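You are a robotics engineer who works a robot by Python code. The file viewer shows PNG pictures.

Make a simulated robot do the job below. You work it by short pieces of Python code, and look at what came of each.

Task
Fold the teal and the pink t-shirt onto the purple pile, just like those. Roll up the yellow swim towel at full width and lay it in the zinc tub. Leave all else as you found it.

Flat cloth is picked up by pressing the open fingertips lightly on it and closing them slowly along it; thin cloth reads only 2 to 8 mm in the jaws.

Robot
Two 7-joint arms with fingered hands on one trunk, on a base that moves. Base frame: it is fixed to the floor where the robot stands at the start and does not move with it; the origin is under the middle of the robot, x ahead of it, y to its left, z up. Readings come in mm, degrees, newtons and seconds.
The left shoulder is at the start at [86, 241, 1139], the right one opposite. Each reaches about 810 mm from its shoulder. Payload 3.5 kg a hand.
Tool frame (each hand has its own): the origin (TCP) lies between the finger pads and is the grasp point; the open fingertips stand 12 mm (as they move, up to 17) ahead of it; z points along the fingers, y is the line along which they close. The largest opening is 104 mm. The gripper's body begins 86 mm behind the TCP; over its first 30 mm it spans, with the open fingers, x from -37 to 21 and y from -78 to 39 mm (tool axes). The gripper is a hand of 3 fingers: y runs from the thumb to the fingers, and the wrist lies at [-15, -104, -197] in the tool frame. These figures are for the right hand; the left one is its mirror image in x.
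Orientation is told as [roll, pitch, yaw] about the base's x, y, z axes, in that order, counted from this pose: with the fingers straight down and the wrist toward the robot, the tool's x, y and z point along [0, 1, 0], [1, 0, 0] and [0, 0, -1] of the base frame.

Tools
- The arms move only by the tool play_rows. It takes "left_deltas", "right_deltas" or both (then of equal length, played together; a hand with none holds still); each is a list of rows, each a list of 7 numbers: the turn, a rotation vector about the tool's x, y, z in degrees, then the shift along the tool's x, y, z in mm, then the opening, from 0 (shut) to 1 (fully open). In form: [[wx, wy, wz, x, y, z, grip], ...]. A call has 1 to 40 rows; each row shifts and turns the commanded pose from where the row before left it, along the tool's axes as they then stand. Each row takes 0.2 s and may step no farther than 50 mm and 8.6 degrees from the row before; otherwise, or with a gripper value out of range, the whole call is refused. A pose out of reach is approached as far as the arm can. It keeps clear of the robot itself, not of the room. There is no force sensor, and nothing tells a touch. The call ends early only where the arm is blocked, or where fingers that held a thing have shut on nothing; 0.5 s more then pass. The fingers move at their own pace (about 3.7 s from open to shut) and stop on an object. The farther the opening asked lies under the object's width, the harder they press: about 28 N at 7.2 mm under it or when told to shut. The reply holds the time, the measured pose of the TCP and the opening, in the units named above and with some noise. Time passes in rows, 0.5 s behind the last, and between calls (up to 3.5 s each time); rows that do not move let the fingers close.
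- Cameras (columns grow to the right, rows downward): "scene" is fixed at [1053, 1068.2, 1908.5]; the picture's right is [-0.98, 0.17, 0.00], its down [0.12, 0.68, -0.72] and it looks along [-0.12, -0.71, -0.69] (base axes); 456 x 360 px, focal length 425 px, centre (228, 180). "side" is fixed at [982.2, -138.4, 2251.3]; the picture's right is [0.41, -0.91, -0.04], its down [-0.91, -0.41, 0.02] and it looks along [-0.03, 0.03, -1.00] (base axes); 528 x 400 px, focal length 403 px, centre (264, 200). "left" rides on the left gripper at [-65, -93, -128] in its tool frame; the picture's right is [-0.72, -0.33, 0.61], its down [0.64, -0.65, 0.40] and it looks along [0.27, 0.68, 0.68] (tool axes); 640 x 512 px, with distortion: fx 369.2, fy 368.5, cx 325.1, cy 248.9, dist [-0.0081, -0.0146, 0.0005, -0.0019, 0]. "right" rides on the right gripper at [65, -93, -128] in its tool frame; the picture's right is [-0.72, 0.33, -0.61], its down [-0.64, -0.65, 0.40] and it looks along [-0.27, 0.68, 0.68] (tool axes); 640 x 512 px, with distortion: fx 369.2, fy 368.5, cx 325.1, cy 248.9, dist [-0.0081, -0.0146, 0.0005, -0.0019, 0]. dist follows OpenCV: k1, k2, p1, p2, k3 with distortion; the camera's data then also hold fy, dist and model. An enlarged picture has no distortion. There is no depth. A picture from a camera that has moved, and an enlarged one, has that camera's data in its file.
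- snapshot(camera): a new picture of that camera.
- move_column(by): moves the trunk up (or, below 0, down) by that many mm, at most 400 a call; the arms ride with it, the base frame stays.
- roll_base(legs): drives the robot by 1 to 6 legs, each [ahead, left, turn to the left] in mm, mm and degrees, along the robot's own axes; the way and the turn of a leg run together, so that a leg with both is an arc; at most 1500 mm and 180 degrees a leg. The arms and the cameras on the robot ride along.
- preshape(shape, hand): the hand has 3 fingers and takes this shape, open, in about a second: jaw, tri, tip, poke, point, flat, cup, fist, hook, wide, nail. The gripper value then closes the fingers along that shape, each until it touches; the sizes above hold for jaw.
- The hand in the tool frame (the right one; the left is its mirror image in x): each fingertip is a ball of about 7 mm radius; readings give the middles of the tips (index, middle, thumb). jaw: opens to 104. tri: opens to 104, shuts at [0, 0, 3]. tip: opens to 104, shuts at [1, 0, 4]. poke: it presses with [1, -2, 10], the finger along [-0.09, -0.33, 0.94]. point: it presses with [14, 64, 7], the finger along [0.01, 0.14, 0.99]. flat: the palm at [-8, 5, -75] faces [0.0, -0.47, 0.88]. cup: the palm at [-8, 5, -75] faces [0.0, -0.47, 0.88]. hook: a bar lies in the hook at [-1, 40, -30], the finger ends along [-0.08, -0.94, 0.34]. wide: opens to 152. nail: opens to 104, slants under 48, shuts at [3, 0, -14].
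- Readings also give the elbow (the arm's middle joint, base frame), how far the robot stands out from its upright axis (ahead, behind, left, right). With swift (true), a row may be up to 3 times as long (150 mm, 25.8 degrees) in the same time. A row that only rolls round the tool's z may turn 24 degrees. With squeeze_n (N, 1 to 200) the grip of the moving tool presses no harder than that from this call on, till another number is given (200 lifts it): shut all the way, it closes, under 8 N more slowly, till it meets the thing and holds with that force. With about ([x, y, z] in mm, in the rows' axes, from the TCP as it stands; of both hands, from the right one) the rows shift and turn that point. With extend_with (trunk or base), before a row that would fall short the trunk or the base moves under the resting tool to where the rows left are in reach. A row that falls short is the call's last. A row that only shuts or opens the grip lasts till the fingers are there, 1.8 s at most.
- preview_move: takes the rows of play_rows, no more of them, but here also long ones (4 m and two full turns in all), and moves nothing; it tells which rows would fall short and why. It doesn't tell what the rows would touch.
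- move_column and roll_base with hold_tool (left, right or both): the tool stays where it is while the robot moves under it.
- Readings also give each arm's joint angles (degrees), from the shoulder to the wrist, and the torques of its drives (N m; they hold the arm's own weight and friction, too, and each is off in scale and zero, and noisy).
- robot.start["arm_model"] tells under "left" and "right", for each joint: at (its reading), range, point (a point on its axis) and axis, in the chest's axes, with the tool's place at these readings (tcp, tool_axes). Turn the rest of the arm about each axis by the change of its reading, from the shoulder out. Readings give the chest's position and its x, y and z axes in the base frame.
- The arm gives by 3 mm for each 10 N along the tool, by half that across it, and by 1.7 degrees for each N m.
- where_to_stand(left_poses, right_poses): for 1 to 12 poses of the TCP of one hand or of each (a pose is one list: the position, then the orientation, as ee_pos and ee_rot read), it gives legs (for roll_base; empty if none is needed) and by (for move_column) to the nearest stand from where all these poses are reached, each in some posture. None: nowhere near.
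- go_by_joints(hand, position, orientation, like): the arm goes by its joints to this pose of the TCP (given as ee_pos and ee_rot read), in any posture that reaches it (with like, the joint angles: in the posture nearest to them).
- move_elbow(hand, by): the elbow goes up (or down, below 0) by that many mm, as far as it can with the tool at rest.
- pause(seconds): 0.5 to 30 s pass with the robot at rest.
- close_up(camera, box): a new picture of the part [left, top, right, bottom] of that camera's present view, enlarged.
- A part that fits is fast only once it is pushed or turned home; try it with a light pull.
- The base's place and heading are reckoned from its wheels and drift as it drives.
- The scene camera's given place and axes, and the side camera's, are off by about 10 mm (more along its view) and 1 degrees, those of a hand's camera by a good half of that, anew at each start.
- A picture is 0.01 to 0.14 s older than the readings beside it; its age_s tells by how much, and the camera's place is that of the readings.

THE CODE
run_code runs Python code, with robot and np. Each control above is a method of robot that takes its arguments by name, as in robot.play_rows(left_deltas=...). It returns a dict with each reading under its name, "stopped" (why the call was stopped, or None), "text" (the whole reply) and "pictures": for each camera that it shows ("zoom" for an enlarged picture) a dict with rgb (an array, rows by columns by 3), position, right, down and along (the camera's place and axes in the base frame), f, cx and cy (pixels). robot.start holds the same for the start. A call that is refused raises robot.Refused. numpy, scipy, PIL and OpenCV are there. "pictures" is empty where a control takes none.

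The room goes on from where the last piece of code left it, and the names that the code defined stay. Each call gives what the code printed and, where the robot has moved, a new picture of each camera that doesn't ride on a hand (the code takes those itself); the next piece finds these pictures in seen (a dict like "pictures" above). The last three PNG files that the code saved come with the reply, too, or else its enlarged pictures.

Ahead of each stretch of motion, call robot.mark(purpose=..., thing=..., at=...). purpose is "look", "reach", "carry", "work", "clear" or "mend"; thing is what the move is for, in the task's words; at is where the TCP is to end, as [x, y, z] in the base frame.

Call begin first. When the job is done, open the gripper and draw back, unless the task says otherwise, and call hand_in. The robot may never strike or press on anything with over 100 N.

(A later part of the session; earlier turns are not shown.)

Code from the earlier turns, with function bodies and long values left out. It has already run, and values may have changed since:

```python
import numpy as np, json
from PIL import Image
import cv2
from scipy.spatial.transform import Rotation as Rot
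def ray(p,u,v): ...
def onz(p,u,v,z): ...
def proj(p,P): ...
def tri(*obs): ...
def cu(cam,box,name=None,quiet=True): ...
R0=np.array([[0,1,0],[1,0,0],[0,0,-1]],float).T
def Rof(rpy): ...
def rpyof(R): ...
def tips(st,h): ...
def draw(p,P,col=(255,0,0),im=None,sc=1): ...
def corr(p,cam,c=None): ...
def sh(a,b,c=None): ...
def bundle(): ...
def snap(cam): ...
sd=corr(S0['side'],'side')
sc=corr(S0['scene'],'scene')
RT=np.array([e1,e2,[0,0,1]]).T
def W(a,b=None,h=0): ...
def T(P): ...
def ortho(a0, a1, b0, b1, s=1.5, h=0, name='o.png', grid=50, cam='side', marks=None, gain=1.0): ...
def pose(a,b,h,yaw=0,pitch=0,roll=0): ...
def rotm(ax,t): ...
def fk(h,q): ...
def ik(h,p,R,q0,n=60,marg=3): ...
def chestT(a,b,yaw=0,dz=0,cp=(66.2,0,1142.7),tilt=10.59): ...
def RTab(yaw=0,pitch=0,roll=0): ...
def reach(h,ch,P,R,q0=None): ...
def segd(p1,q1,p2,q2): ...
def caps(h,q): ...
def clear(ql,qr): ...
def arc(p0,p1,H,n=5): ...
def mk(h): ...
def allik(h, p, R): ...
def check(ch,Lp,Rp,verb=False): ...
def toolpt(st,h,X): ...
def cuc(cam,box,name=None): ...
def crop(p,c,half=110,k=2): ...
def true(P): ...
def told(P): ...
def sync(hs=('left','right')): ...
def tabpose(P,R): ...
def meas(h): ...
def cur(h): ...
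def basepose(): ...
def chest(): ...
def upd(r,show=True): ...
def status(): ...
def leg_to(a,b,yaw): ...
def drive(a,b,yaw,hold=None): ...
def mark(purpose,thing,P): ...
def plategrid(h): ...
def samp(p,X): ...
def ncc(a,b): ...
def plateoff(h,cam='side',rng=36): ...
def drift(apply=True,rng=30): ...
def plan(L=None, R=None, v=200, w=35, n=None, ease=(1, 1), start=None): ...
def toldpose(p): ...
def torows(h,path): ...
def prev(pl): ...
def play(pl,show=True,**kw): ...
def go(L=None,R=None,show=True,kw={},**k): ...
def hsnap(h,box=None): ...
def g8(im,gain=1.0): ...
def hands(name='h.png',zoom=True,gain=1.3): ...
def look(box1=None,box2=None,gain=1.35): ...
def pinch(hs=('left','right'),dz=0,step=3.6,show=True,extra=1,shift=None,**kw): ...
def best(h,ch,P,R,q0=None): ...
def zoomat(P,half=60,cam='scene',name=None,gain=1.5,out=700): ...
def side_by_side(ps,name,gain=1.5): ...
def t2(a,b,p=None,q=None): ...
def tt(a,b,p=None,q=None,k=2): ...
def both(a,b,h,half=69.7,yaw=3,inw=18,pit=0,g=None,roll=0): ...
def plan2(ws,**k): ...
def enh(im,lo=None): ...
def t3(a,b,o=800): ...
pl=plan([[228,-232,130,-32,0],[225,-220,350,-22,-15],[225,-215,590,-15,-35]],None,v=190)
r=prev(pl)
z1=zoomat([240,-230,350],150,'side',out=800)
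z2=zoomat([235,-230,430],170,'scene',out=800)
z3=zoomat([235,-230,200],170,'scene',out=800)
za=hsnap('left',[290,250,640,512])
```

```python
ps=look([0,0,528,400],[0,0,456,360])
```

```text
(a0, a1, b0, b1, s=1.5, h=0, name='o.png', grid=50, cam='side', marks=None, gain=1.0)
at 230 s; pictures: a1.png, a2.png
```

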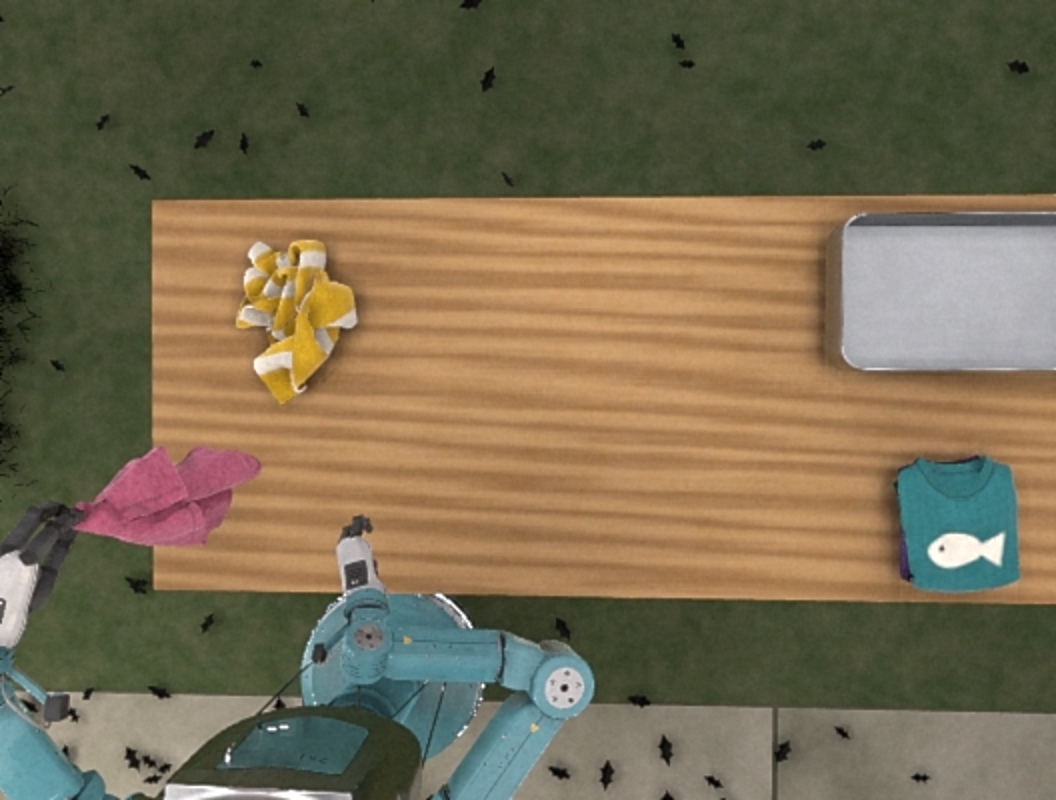

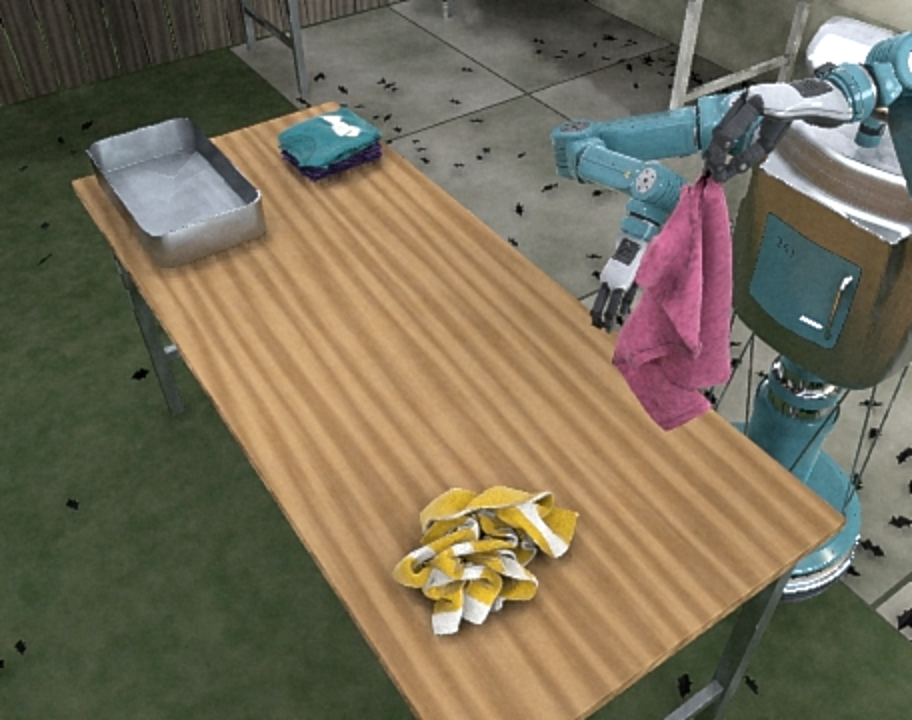

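```python
z1=cuc('side',[25,195,145,300]); z2=cuc('scene',[275,80,405,225])
print(z1['rgb'].shape,z2['rgb'].shape)
def big(p,s): 
    q=dict(p); q['rgb']=cv2.resize(np.ascontiguousarray(p['rgb']).astype(np.uint8),None,fx=s,fy=s,interpolation=cv2.INTER_CUBIC)
    q['f']=p['f']*s; q['cx']=(p['cx']+.5)*s-.5; q['cy']=(p['cy']+.5)*s-.5
    if 'fy' in p: q['fy']=p['fy']*s
    return q
z1=big(z1,2); z2=big(z2,2.5)
Image.fromarray(enh(g8(z1['rgb'],1.3))).save('a1.png'); Image.fromarray(enh(g8(z2['rgb'],1.3))).save('a2.png')
ps=hands('h.png',zoom=False)
```

```text
(400, 528, 3) (360, 456, 3)
at 230 s; pictures: a1.png, a2.png, h.png
```

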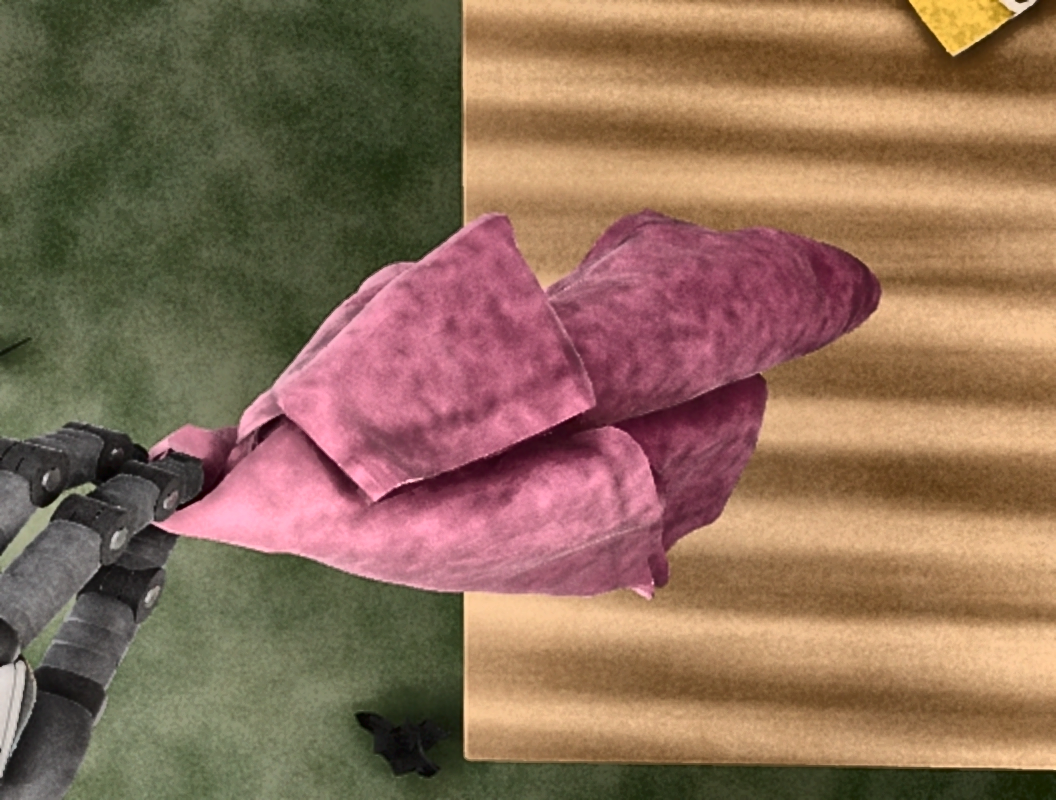

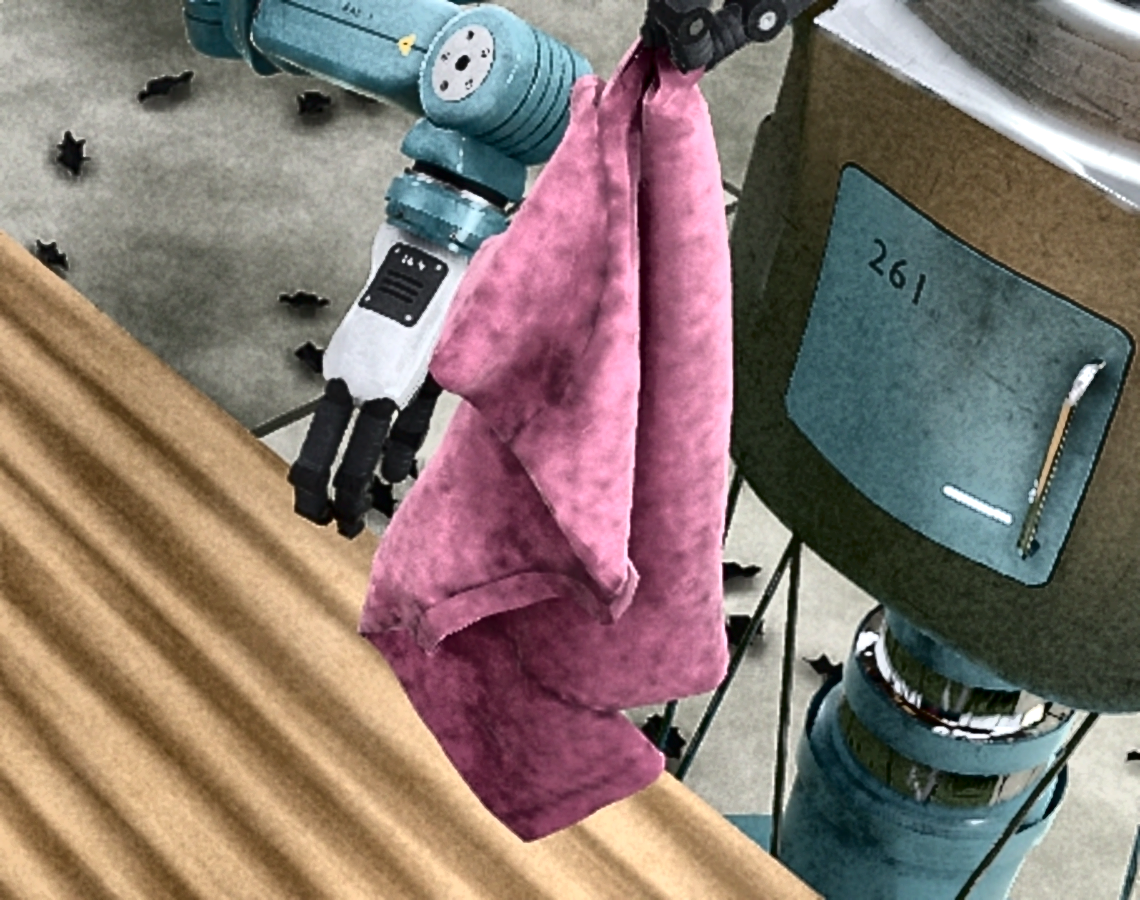

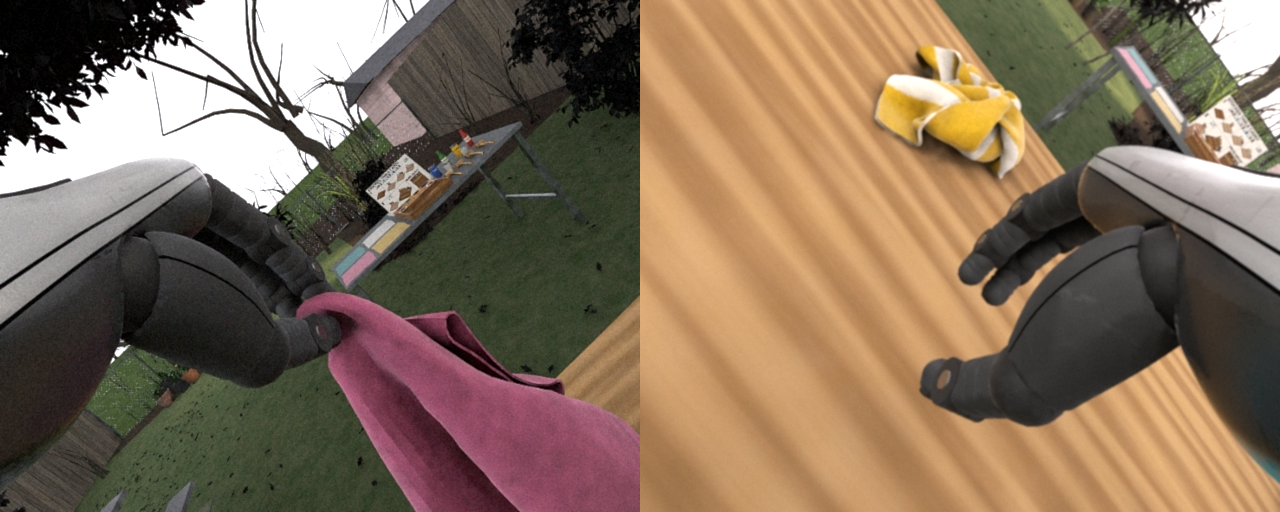

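```python
A={'A':(495,214),'B':(594,403),'C':(376,499),'D':(275,385),'E':(648,212),'F':(880,290),'G':(764,378),'H':(620,428),'I':(665,580),'J':(650,597),'K':(400,263),'L':(715,520),'M':(190,427),'N':(245,415)}
B={'a':(432,370),'b':(634,575),'b2':(612,618),'c':(585,78),'d':(360,632),'e':(430,650),'f':(528,840),'g':(663,762),'h':(725,680),'i':(495,238),'j':(510,440),'k':(620,710)}
G=meas('left')[:3]
for k,a in A.items():
    res=[]
    for l,b in B.items():
        X,r_=tri((z1,*a),(z2,*b)); res.append((sum(r_),l,T(X).round(),round(np.linalg.norm(T(X)-G))))
    res.sort(key=lambda x:x[0]); print(k,[(round(r[0],1),r[1],r[2].tolist(),r[3]) for r in res[:3]])
print(T(sd['position']),T(sc['position']))
```

```text
A [(2.6, 'a', [300.0, -248.0, 454.0], 160), (14.0, 'f', [290.0, -153.0, 258.0], 345), (19.8, 'j', [289.0, -225.0, 424.0], 179)]
B [(0.4, 'k', [209.0, -188.0, 258.0], 335), (3.6, 'i', [237.0, -286.0, 468.0], 142), (7.8, 'b2', [212.0, -206.0, 301.0], 291)]
C [(6.0, 'c', [223.0, -263.0, 553.0], 61), (27.8, 'h', [190.0, -139.0, 313.0], 291), (49.0, 'b', [208.0, -174.0, 362.0], 234)]
D [(2.8, 'c', [256.0, -241.0, 574.0], 43), (15.6, 'h', [234.0, -119.0, 352.0], 259), (36.2, 'b', [248.0, -152.0, 396.0], 207)]
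E [(1.6, 'e', [289.0, -232.0, 306.0], 293), (20.2, 'f', [274.0, -183.0, 214.0], 382), (26.2, 'a', [287.0, -277.0, 425.0], 188)]
F [(6.2, 'd', [256.0, -300.0, 244.0], 358), (23.4, 'e', [243.0, -286.0, 232.0], 367), (49.4, 'f', [222.0, -237.0, 126.0], 466)]
G [(2.8, 'a', [235.0, -308.0, 384.0], 227), (9.0, 'f', [209.0, -214.0, 148.0], 444), (27.8, 'j', [220.0, -285.0, 349.0], 252)]
H [(1.6, 'k', [198.0, -194.0, 247.0], 346), (2.0, 'i', [228.0, -292.0, 461.0], 151), (5.8, 'b2', [202.0, -212.0, 291.0], 301)]
I [(9.6, 'h', [128.0, -197.0, 222.0], 383), (15.6, 'b', [150.0, -231.0, 279.0], 322), (24.8, 'c', [177.0, -318.0, 502.0], 143)]
J [(1.0, 'h', [124.0, -194.0, 223.0], 382), (18.0, 'c', [174.0, -316.0, 503.0], 142), (23.8, 'b', [147.0, -229.0, 281.0], 321)]
K [(1.6, 'k', [270.0, -147.0, 329.0], 276), (4.4, 'i', [286.0, -245.0, 512.0], 104), (8.2, 'b2', [271.0, -164.0, 366.0], 236)]
L [(1.6, 'b2', [163.0, -235.0, 253.0], 345), (2.4, 'g', [147.0, -200.0, 175.0], 424), (4.6, 'i', [197.0, -315.0, 436.0], 187)]
M [(19.8, 'c', [254.0, -230.0, 584.0], 32), (43.4, 'h', [232.0, -106.0, 367.0], 250), (62.8, 'b', [246.0, -140.0, 411.0], 197)]
N [(8.6, 'c', [252.0, -238.0, 577.0], 37), (29.8, 'h', [229.0, -115.0, 356.0], 257), (49.8, 'b', [244.0, -148.0, 400.0], 204)]
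[ 375.6 -755.6 1454.2] [ 937.3  311.1 1107.2]
at 230 s; pictures: none, as the robot has not moved
```

```python
def avg(cam,box,n=4):
    ps=[cuc(cam,box) if cam in('side','scene') else hsnap(cam,box) for i in range(n)]
    q=dict(ps[0]); q['rgb']=np.mean([p['rgb'].astype(float) for p in ps],0).astype(np.uint8); return q
y1=big(avg('scene',[310,85,386,145]),2.2); y2=big(avg('scene',[303,158,379,218]),2.2)
y3=big(avg('side',[50,215,138,281]),2)
Image.fromarray(enh(g8(y1['rgb'],1.3))).save('a1.png'); Image.fromarray(enh(g8(y2['rgb'],1.3))).save('a2.png'); Image.fromarray(enh(g8(y3['rgb'],1.3))).save('a3.png')
```

```text
at 230 s; pictures: a1.png, a2.png, a3.png
```

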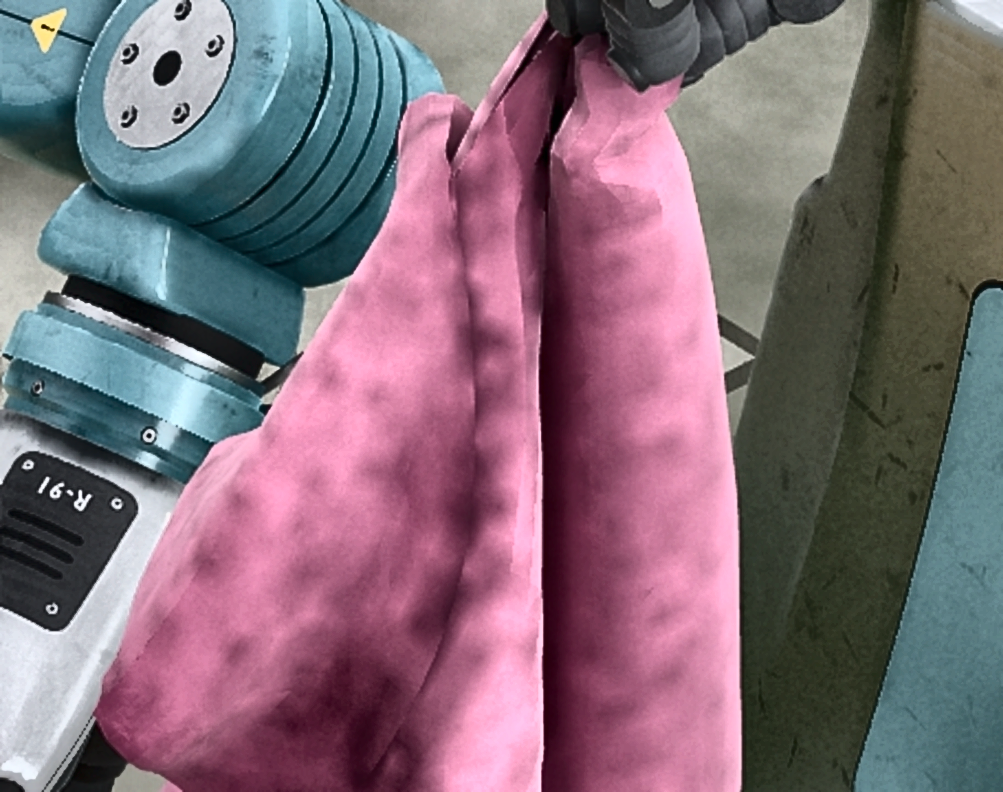

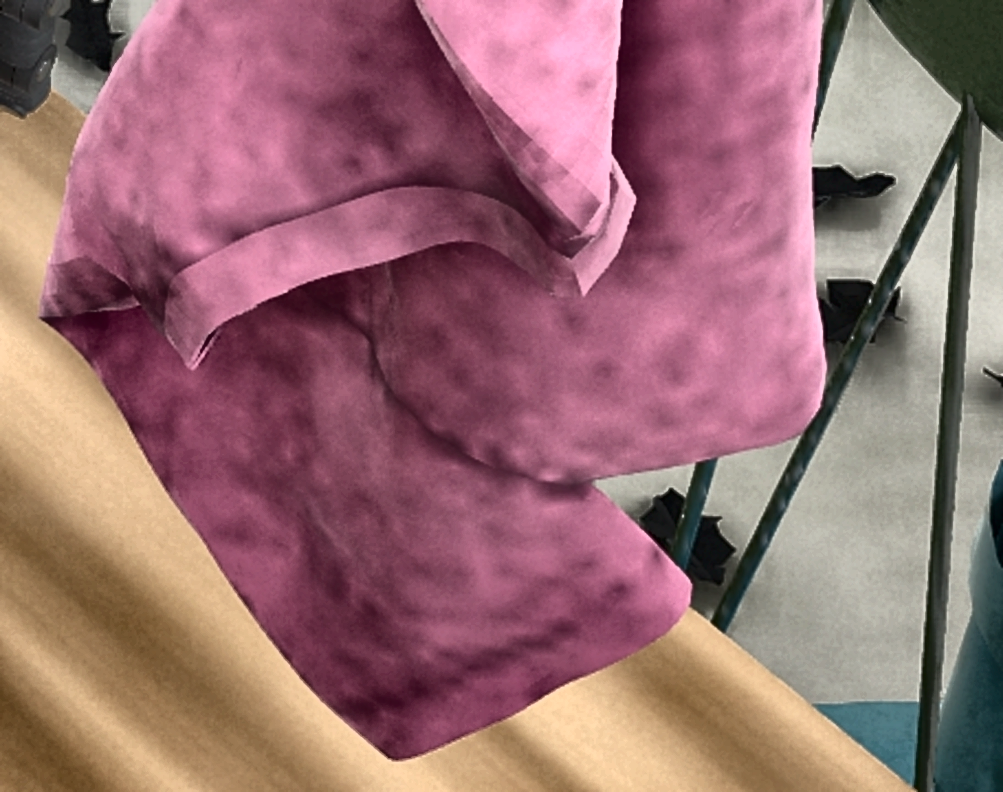

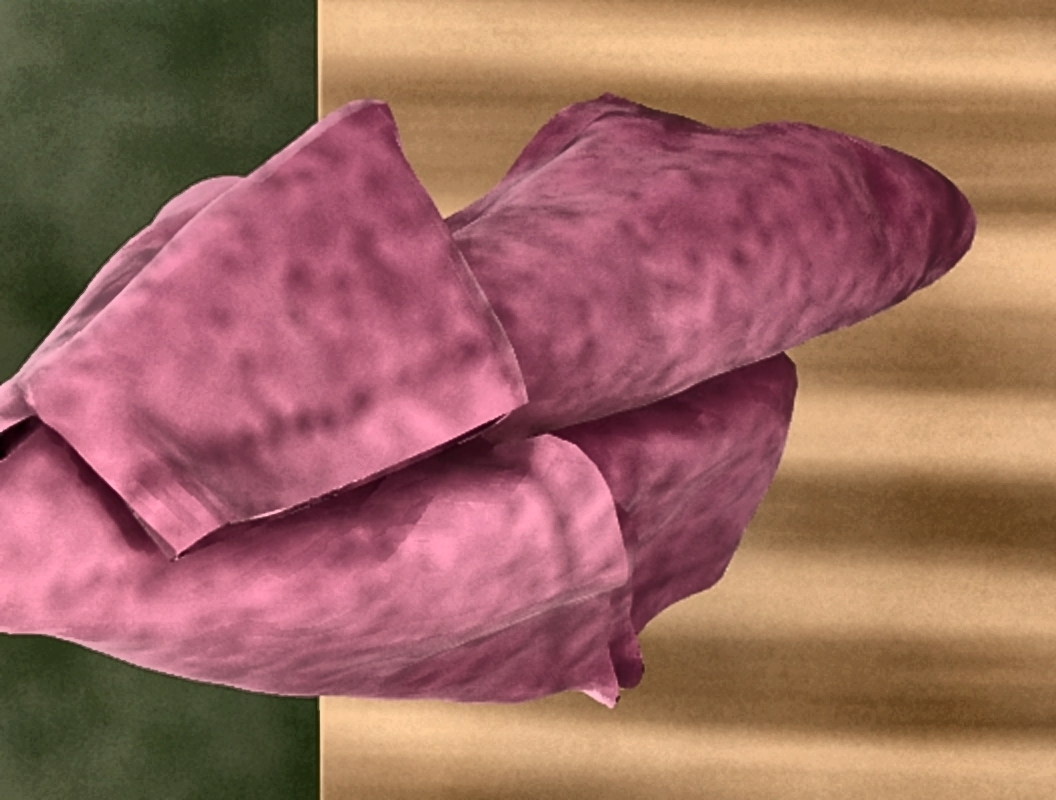

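```python
y4=big(avg('left',[290,232,640,512]),1.7)
Image.fromarray(enh(g8(y4['rgb'],1.5))).save('a1.png')
y5=big(avg('side',[60,232,126,282],8),2)
im=g8(y5['rgb'],1.3); Image.fromarray(enh(im)).save('a2.png')
print(T(y4['position']))
```

```text
[  62.5 -244.7  640.9]
at 230 s; pictures: a1.png, a2.png
```

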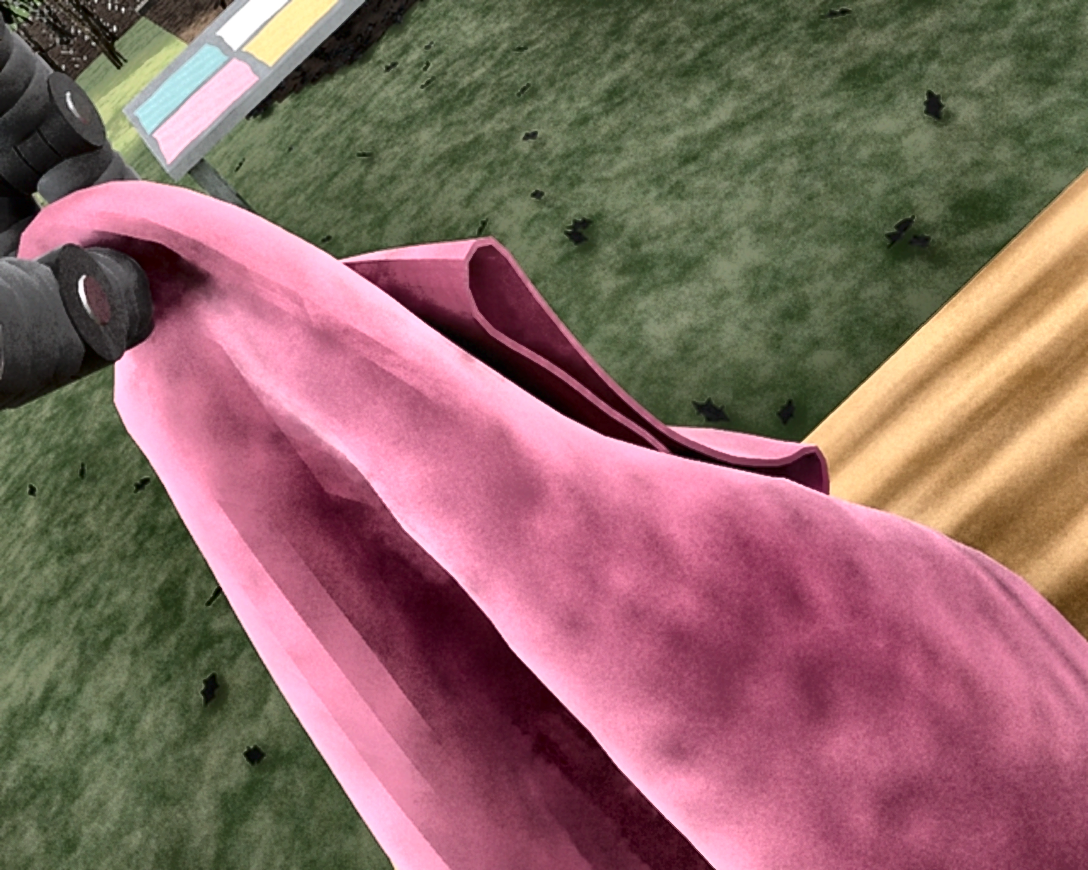

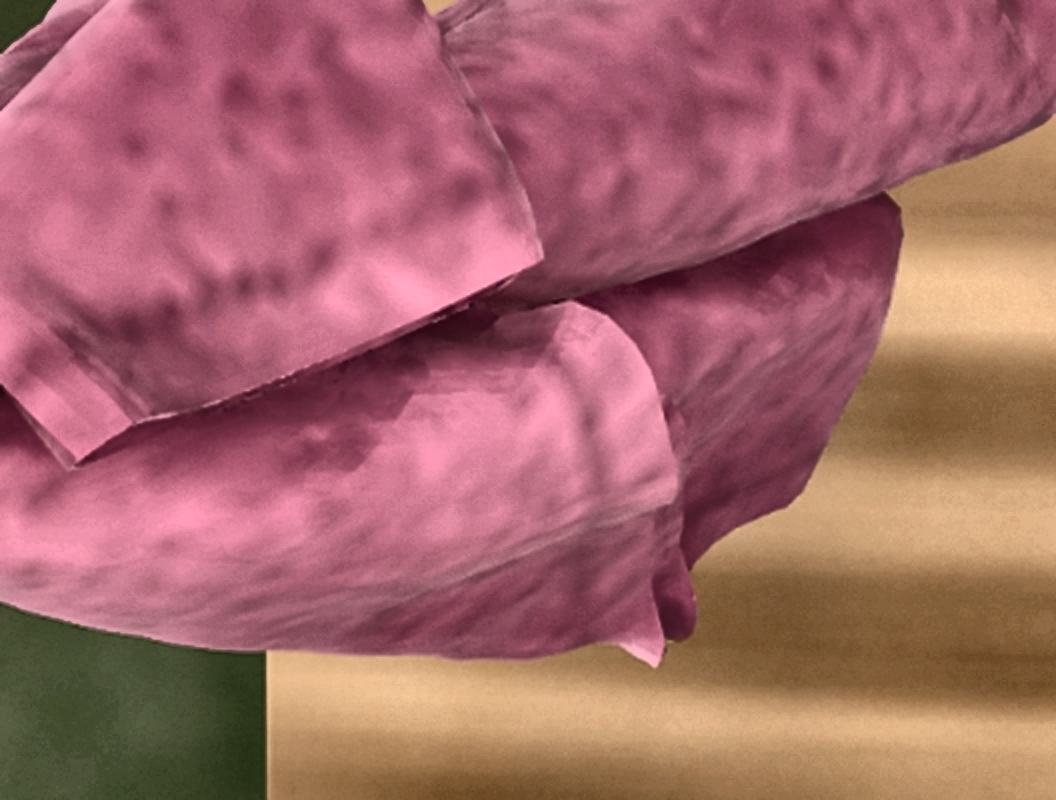

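```python
ch=chest()
for P,o in [([150,-390,370],(-10,0,75)),([150,-390,370],(-20,0,85)),([195,-250,385],(-10,0,80)),([195,-250,385],(-30,0,85)),([195,-250,385],(10,0,70)),([130,-200,230],(-10,0,80)),([200,-400,600],(-10,0,70)),([200,-400,600],(0,-35,40))]:
    q,mg,sh=best('right',ch,np.array(P,float),RTab(*o)); print(P,o,np.round(q),round(mg),round(sh))
pl=plan(R=[[150,-390,370,-15,0,80,.6]],v=220,w=42); r=prev(pl)
print(robot.start['arm_model']['right'])
```

```text
[150, -390, 370] (-10, 0, 75) [ 63.  39. -29. 130.  52. -63. 106.] 52 0
[150, -390, 370] (-20, 0, 85) [ 64.  44. -41. 137.  27. -58. 134.] 38 0
[195, -250, 385] (-10, 0, 80) [ 69.  11. -40. 113.  30. -64. 109.] 34 0
[195, -250, 385] (-30, 0, 85) [ 71.   7. -52. 118.  -0. -79. 134.] 30 0
[195, -250, 385] (10, 0, 70) [ 70.  -2. -20.  96.  53. -77.  68.] 21 0
[130, -200, 230] (-10, 0, 80) [ 74.  21. -83. 119.  -6. -54. 156.] 16 0
[200, -400, 600] (-10, 0, 70) [102.   7.  -9.  86.  51. -98.  82.] 17 0
[200, -400, 600] (0, -35, 40) [102.   1.  -8.  92.  35. -98.  41.] 17 0
rows 13 every row is in reach
right fingertips at the last pose, as now bent (base frame): [[621.0, 128.0, 1176.0], [621.0, 125.0, 1160.0], [566.0, 116.0, 1170.0]]
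{'at': [95.36, 36.67, -83.12, 130.33, 52.03, -96.43, 89.3], 'range': [[-66.0, 170.0], [-23.0, 147.0], [-147.0, 147.0], [2.0, 144.0], [-164.0, 164.0], [-115.0, 115.0], [-172.0, 172.0]], 'point': [[20.0, -173.5, 0.0], [20.0, -240.5, 0.0], [92.3, -294.6, 6.8], [277.5, -397.8, 27.6], [299.0, -307.5, 40.0], [284.8, -119.4, 56.1], [325.4, -119.4, 19.0]], 'axis': [[0.0, -1.0, 0.0], [0.0934, 0.0, -0.9956], [0.7986, -0.5972, 0.0749], [-0.1639, -0.0961, 0.9818], [-0.0753, 0.9936, 0.0847], [0.6746, -0.0118, 0.7381], [0.7382, 0.0008, -0.6746]], 'slides': [False, False, False, False, False, False, False], 'tcp': [423.7, -104.2, -118.7], 'tool_axes': [[-0.0009, 1.0, 0.0002], [0.983, 0.0008, 0.1835], [0.1835, 0.0003, -0.983]]}
at 230 s; pictures: scene, side
```

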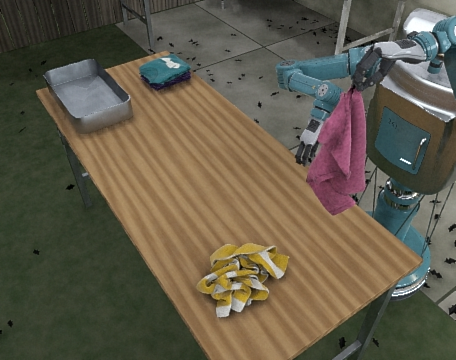

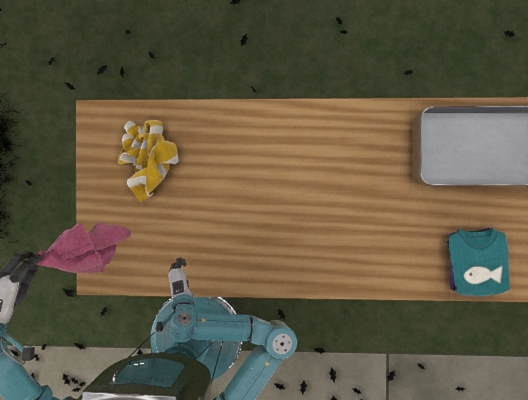

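```python
mark('reach','pink t-shirt hem corner',[185,-385,360])
go(R=[[185,-385,360,8,0,78,.6]],v=220,w=42)
r1=big(hsnap('right'),1.6); Image.fromarray(enh(g8(r1['rgb'],1.3))).save('a1.png')
```

```text
left [ 225.  -217.1  591.   -15.   -35.1    0.2] dev [ 0.  -2.1  1. ] w 7.3 tipz [3.3, 1.6, 1.5] q [122, 22, -45, 83, 53, -91, 34]
right [ 184.5 -386.4  360.5    8.     0.    78. ] dev [-0.5 -1.4  0.5] w 61.0 tipz [4.1, 4.6, 3.3] q [69, 41, -38, 107, 88, -45, 70]
t 233.1 base [-359.2 -325.    -0.9] chest z 1146.9
at 233 s; pictures: scene, side, a1.png
```

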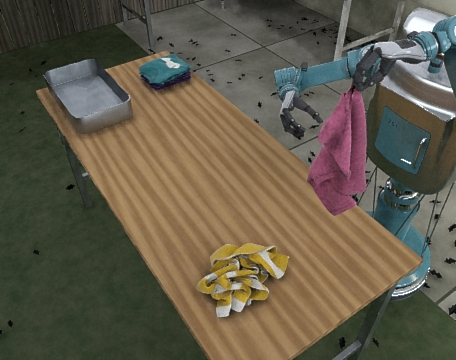

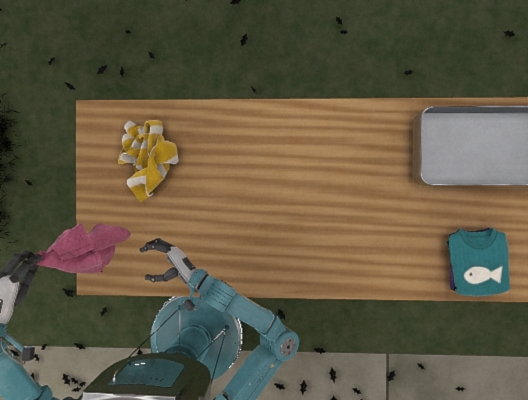

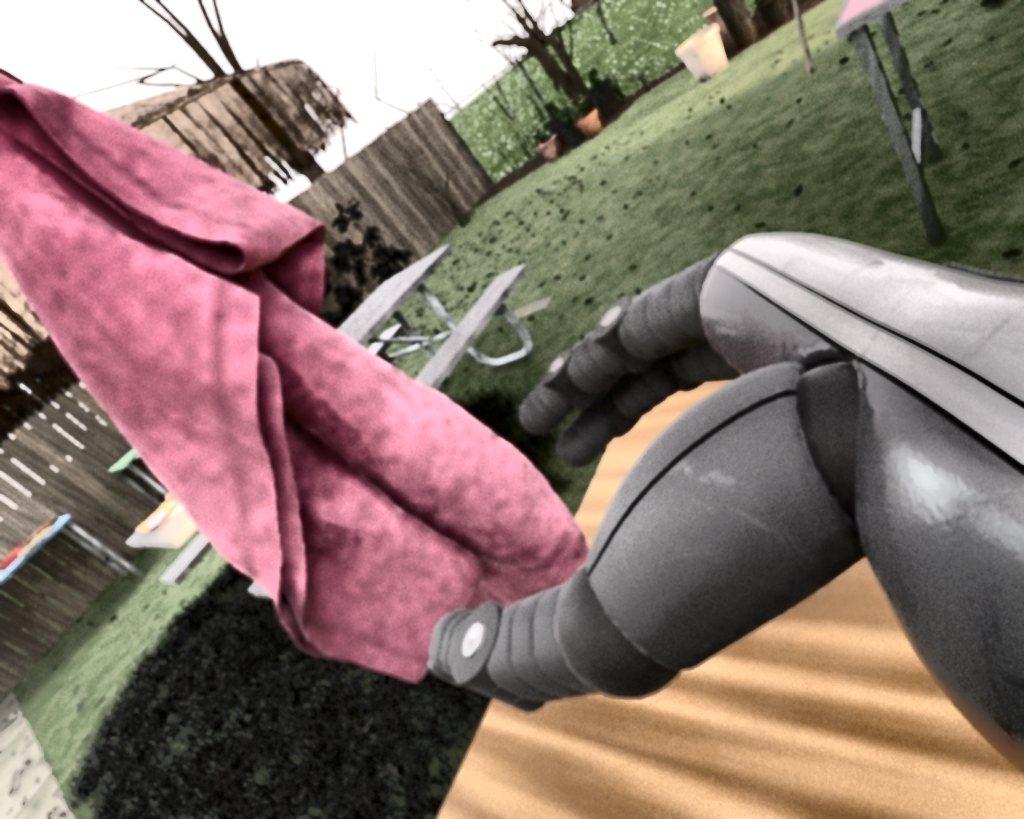

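```python
r2=big(avg('right',[60,130,280,306]),1.5); Image.fromarray(enh(g8(r2['rgb'],1.3))).save('a1.png')
y5=big(avg('side',[60,232,126,282],6),2)
im=enh(g8(y5['rgb'],1.3)).copy()
G=meas('left')[:3]
for px,col in (((258,295),(255,255,0)),((262,355),(0,255,255)),((280,600),(0,255,0)),((300,648),(0,0,255))):
    o,d=ray(r1,*px); 
    for t in range(220,420,10):
        P=o+d*t; u,v=proj(y5,P)[0]; cv2.circle(im,(int(u),int(v)),3,col,-1)
        if t%20==0: cv2.putText(im,str(t),(int(u)+3,int(v)-5),0,.45,col,1)
    print(px,[(t,T(o+d*t).round().tolist(),round(np.linalg.norm(T(o+d*t)-G))) for t in (260,280,300,320,340)])
Image.fromarray(im).save('a2.png')
```

```text
(258, 295) [(260, [231.0, -279.0, 446.0], 158), (280, [240.0, -261.0, 445.0], 153), (300, [249.0, -244.0, 445.0], 150), (320, [259.0, -226.0, 445.0], 150), (340, [268.0, -208.0, 444.0], 153)]
(262, 355) [(260, [216.0, -273.0, 427.0], 173), (280, [225.0, -255.0, 426.0], 169), (300, [233.0, -237.0, 424.0], 168), (320, [241.0, -219.0, 422.0], 169), (340, [249.0, -201.0, 421.0], 173)]
(280, 600) [(260, [150.0, -270.0, 356.0], 252), (280, [154.0, -251.0, 349.0], 254), (300, [157.0, -233.0, 342.0], 259), (320, [160.0, -214.0, 335.0], 264), (340, [163.0, -196.0, 328.0], 271)]
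(300, 648) [(260, [140.0, -275.0, 340.0], 271), (280, [143.0, -257.0, 332.0], 275), (300, [145.0, -239.0, 323.0], 280), (320, [148.0, -221.0, 315.0], 287), (340, [150.0, -203.0, 306.0], 295)]
at 233 s; pictures: a1.png, a2.png
```

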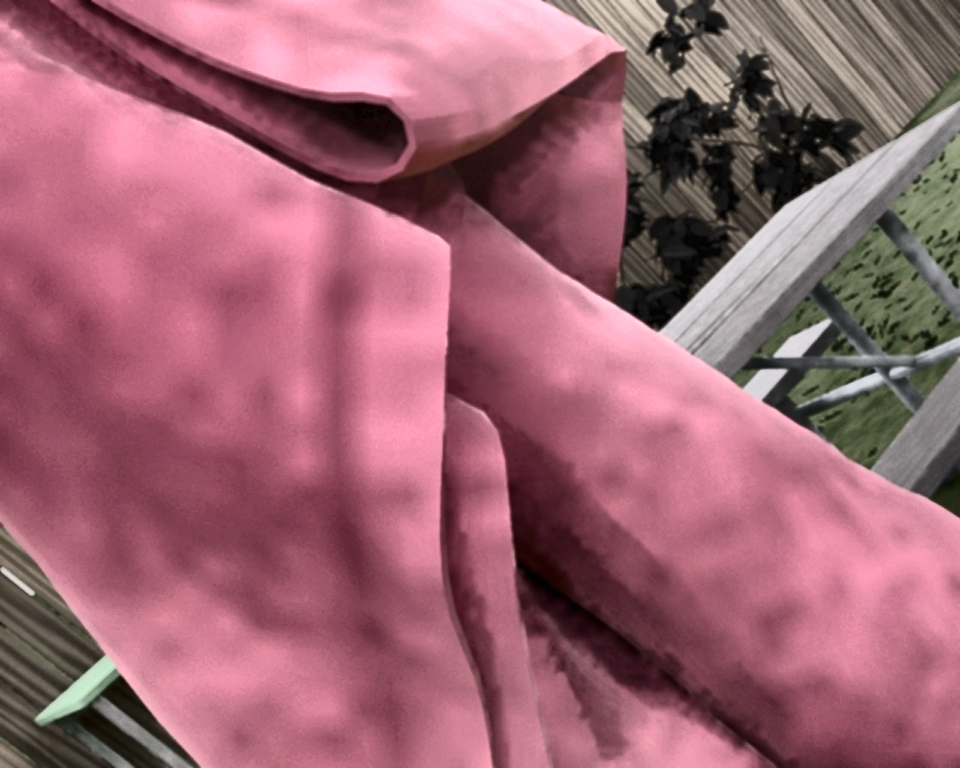

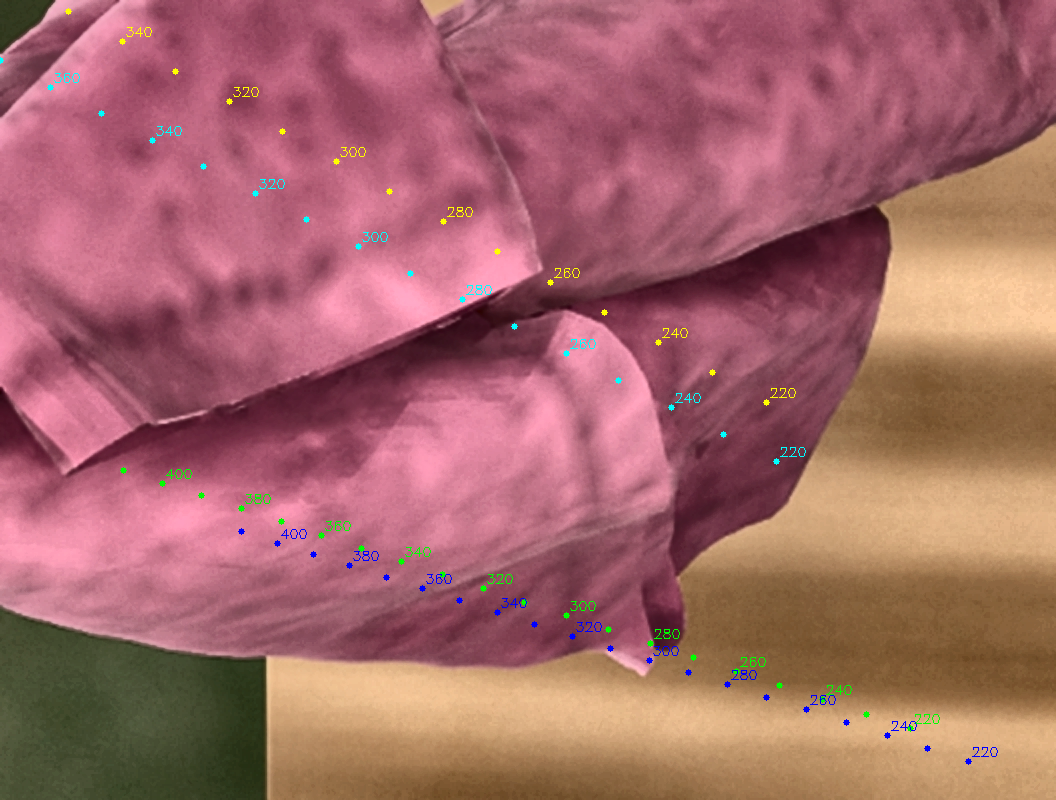

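```python
def curve(pts,n=200):
    pts=np.array(pts,float); s=np.r_[0,np.cumsum(np.linalg.norm(np.diff(pts,axis=0),axis=1))]; t=np.linspace(0,s[-1],n)
    return np.c_[np.interp(t,s,pts[:,0]),np.interp(t,s,pts[:,1])]
def match(p,pts,q,cv):
    c=curve(cv)
    for a in pts:
        res=[(sum(tri((p,*a),(q,*b))[1]),i) for i,b in enumerate(c)]; e,i=min(res); X=T(tri((p,*a),(q,*c[i]))[0]); print(a,c[i].round(),X.round(),round(e,1))
match(y5,[(570,312),(600,320),(635,350),(655,390),(665,440),(672,500),(665,560),(645,600)],r2,[(450,245),(446,400),(443,520),(450,600),(475,670),(492,765)])
print('cuff top',T(tri((y5,540,268),(r2,410,150))[0]),tri((y5,540,268),(r2,410,150))[1])
ch=chest()
for P,o in [([214,-276,438],(25,0,85)),([214,-276,438],(40,0,90)),([214,-276,438],(30,0,95)),([240,-320,430],(30,0,90))]:
    q,mg,sh=best('right',ch,np.array(P,float),RTab(*o)); print(P,o,np.round(q),round(mg),round(sh))
```

```text
(570, 312) [449. 287.] [ 225. -280.  440.] 0.0
(600, 320) [449. 269.] [ 224. -286.  442.] 0.0
(635, 350) [449. 293.] [ 219. -290.  440.] 0.0
(655, 390) [447. 359.] [ 212. -291.  434.] 0.0
(665, 440) [444. 462.] [ 202. -288.  424.] 0.0
(672, 500) [459. 624.] [ 189. -281.  406.] 0.0
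(665, 560) [492. 762.] [ 178. -273.  389.] 4.6
(645, 600) [492. 762.] [ 175. -272.  390.] 11.8
cuff top [ 234.5 -282.9  457.8] [0.1, 0.1]
[214, -276, 438] (25, 0, 85) [ 76.  -4.  -9.  75.  77. -76.  51.] 19 0
[214, -276, 438] (40, 0, 90) [ 85.  -6.  -7.  50.  92. -84.  35.] 17 0
[214, -276, 438] (30, 0, 95) [ 74.  -4.  -9.  70.  87. -72.  47.] 19 0
[240, -320, 430] (30, 0, 90) [ 80.  -4.   1.  60.  82. -84.  39.] 19 0
at 233 s; pictures: none, as the robot has not moved
```

```python
mark('reach','pink t-shirt hem corner',[215,-276,440])
go(R=[[222,-325,418,15,0,96,.46],[215,-276,439,15,0,99,.45]],v=130,w=35)
r2=big(avg('right',[190,200,450,408],2),1.5); y5=big(avg('side',[60,222,148,288],3),1.5)
side_by_side([r2,y5],'a1.png',1.3)
```

```text
left [ 225.1 -217.1  590.9  -15.   -35.     0.2] dev [ 0.1 -2.1  0.9] w 7.3 tipz [3.3, 1.6, 1.5] q [122, 22, -45, 83, 53, -91, 34]
right [ 214.5 -277.7  439.6   14.9    0.1   99. ] dev [-0.5 -1.7  0.6] w 47.0 tipz [3.6, 3.6, 2.8] q [75, 18, -40, 90, 93, -34, 69]
t 235.4 base [-359.2 -325.    -0.9] chest z 1146.5
at 237 s; pictures: scene, side, a1.png
```

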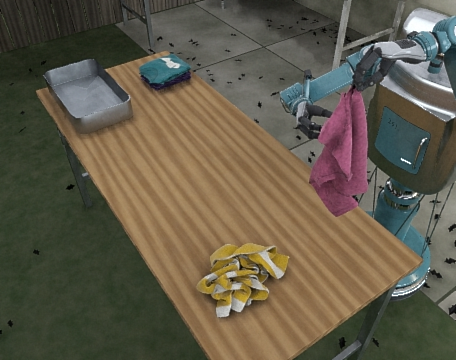

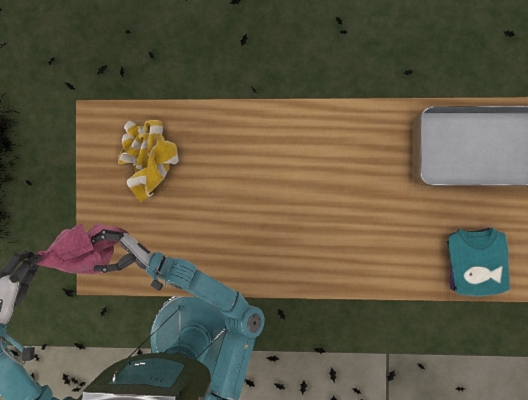

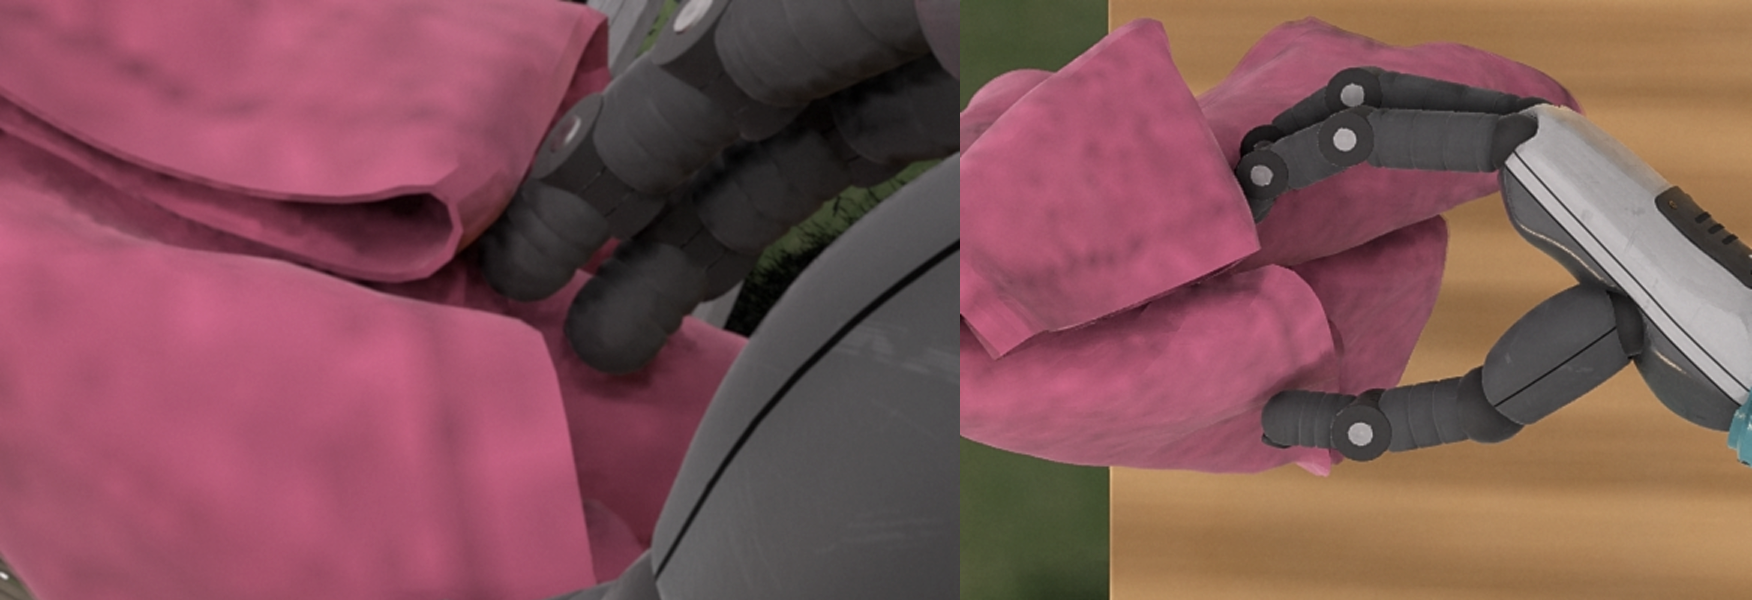

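```python
pinch(('right',),shift={'right':[-3,4,10]},extra=1,squeeze_n=10)
r2=big(avg('right',[190,200,450,408],2),1.5); y5=big(avg('side',[60,222,148,288],3),1.5)
side_by_side([r2,y5],'a1.png',1.3)
```

```text
left [ 225.  -217.1  590.9  -15.   -35.     0.2] dev [ 0.  -2.1  0.9] w 7.3 tipz [3.3, 1.6, 1.5] q [122, 22, -45, 83, 53, -91, 34]
right [ 211.7 -273.3  449.6   14.9    0.1   99. ] dev [-0.3 -1.3  0.6] w 9.5 tipz [3.3, 3.5, 0.9] q [77, 18, -40, 90, 91, -34, 72]
t 240.6 base [-359.2 -325.    -0.9] chest z 1146.5
at 241 s; pictures: scene, side, a1.png
```

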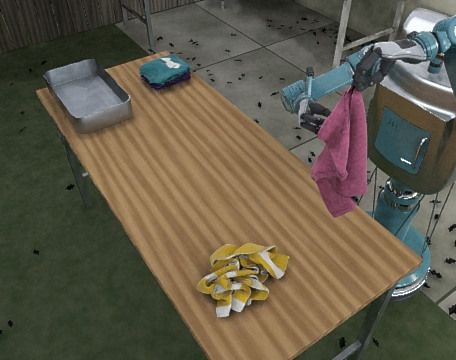

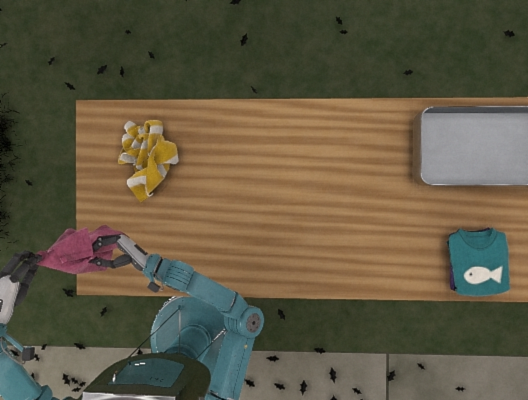

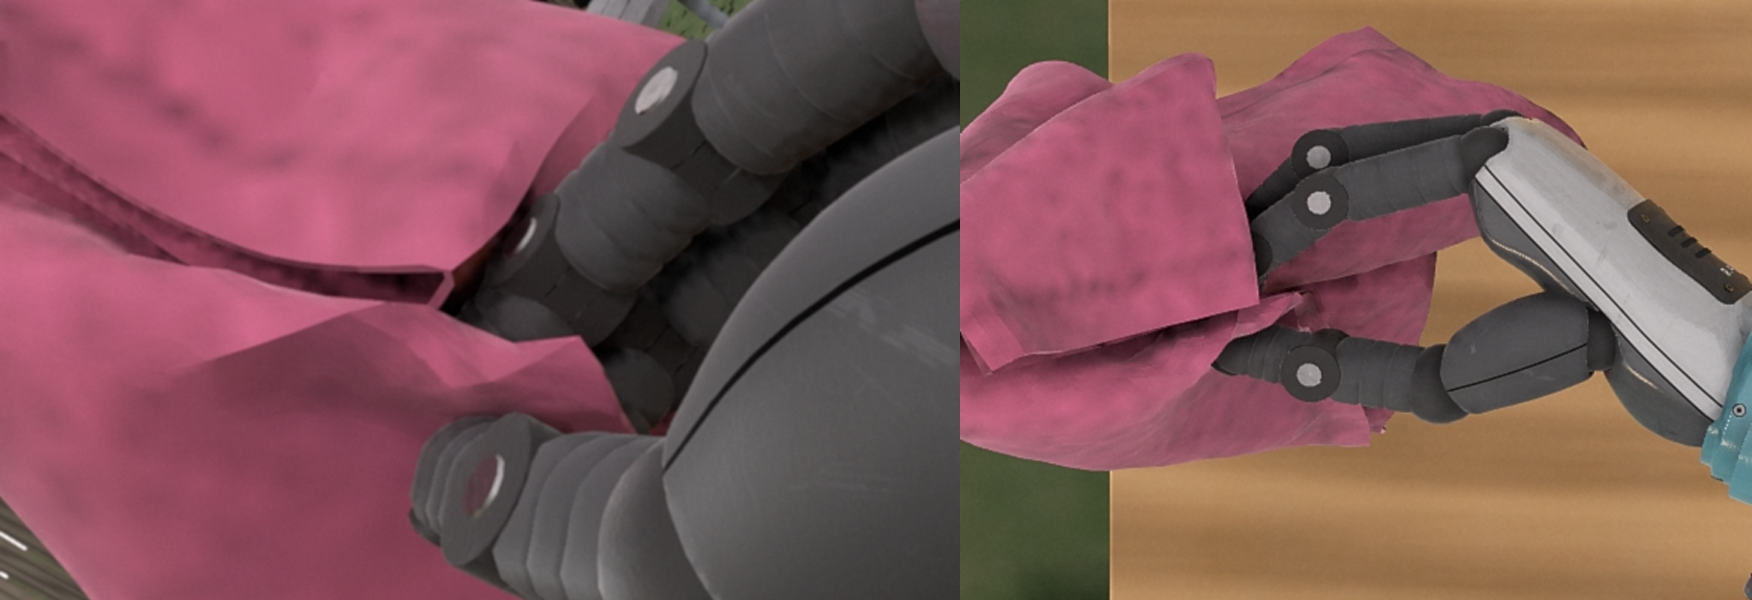

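```python
ch=chest()
def eul(R): 
    e=Rot.from_matrix(RT.T@R@R0.T).as_euler('xyz',degrees=True); return e[::-1].round(1)
for P,o in [([213,-335,505],(35,-35,65)),([215,-360,600],(70,-50,10)),([215,-360,600],(60,-40,20)),([200,-420,600],(70,-45,10)),([200,-420,600],(80,-40,0)),([180,-420,600],(60,-35,15))]:
    q,mg,sh=best('right',ch,np.array(P,float),RTab(*o)); R=RT.T@RTab(*o); print(P,o,np.round(q),round(mg),round(sh),'y',R[:,1].round(2),'z',R[:,2].round(2))
pl=plan(R=[[213,-335,505,32,-28,68],[210,-358,595,62,-42,20]],v=150,w=42); r=prev(pl)
```

```text
[213, -335, 505] (35, -35, 65) [ 87.  -2.   1.  65.  84. -82.  10.] 21 0 y [0.7 0.5 0.6] z [-0.3  0.9 -0.3]
[215, -360, 600] (70, -50, 10) [111.   1.  -0.  47.  80. -86. -26.] 24 0 y [0.2 0.6 0.8] z [ 0.1  0.8 -0.6]
[215, -360, 600] (60, -40, 20) [119.  -1.   1.  35.  72. -91. -20.] 22 0 y [0.4 0.7 0.6] z [ 0.   0.7 -0.7]
[200, -420, 600] (70, -45, 10) [114.   7.  -1.  45.  82. -95. -25.] 20 0 y [0.2 0.7 0.7] z [ 0.1  0.7 -0.7]
[200, -420, 600] (80, -40, 0) [122.   6.  -2.  32.  79. -99. -37.] 16 0 y [0.1 0.8 0.6] z [ 0.1  0.6 -0.8]
[180, -420, 600] (60, -35, 15) [116.   8.  -5.  51.  77. -99. -11.] 16 0 y [0.4 0.7 0.6] z [ 0.1  0.6 -0.8]
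rows 12 every row is in reach
right fingertips at the last pose, as now bent (base frame): [[628.0, 180.0, 1402.0], [644.0, 184.0, 1398.0], [633.0, 169.0, 1392.0]]
at 241 s; pictures: scene, side
```

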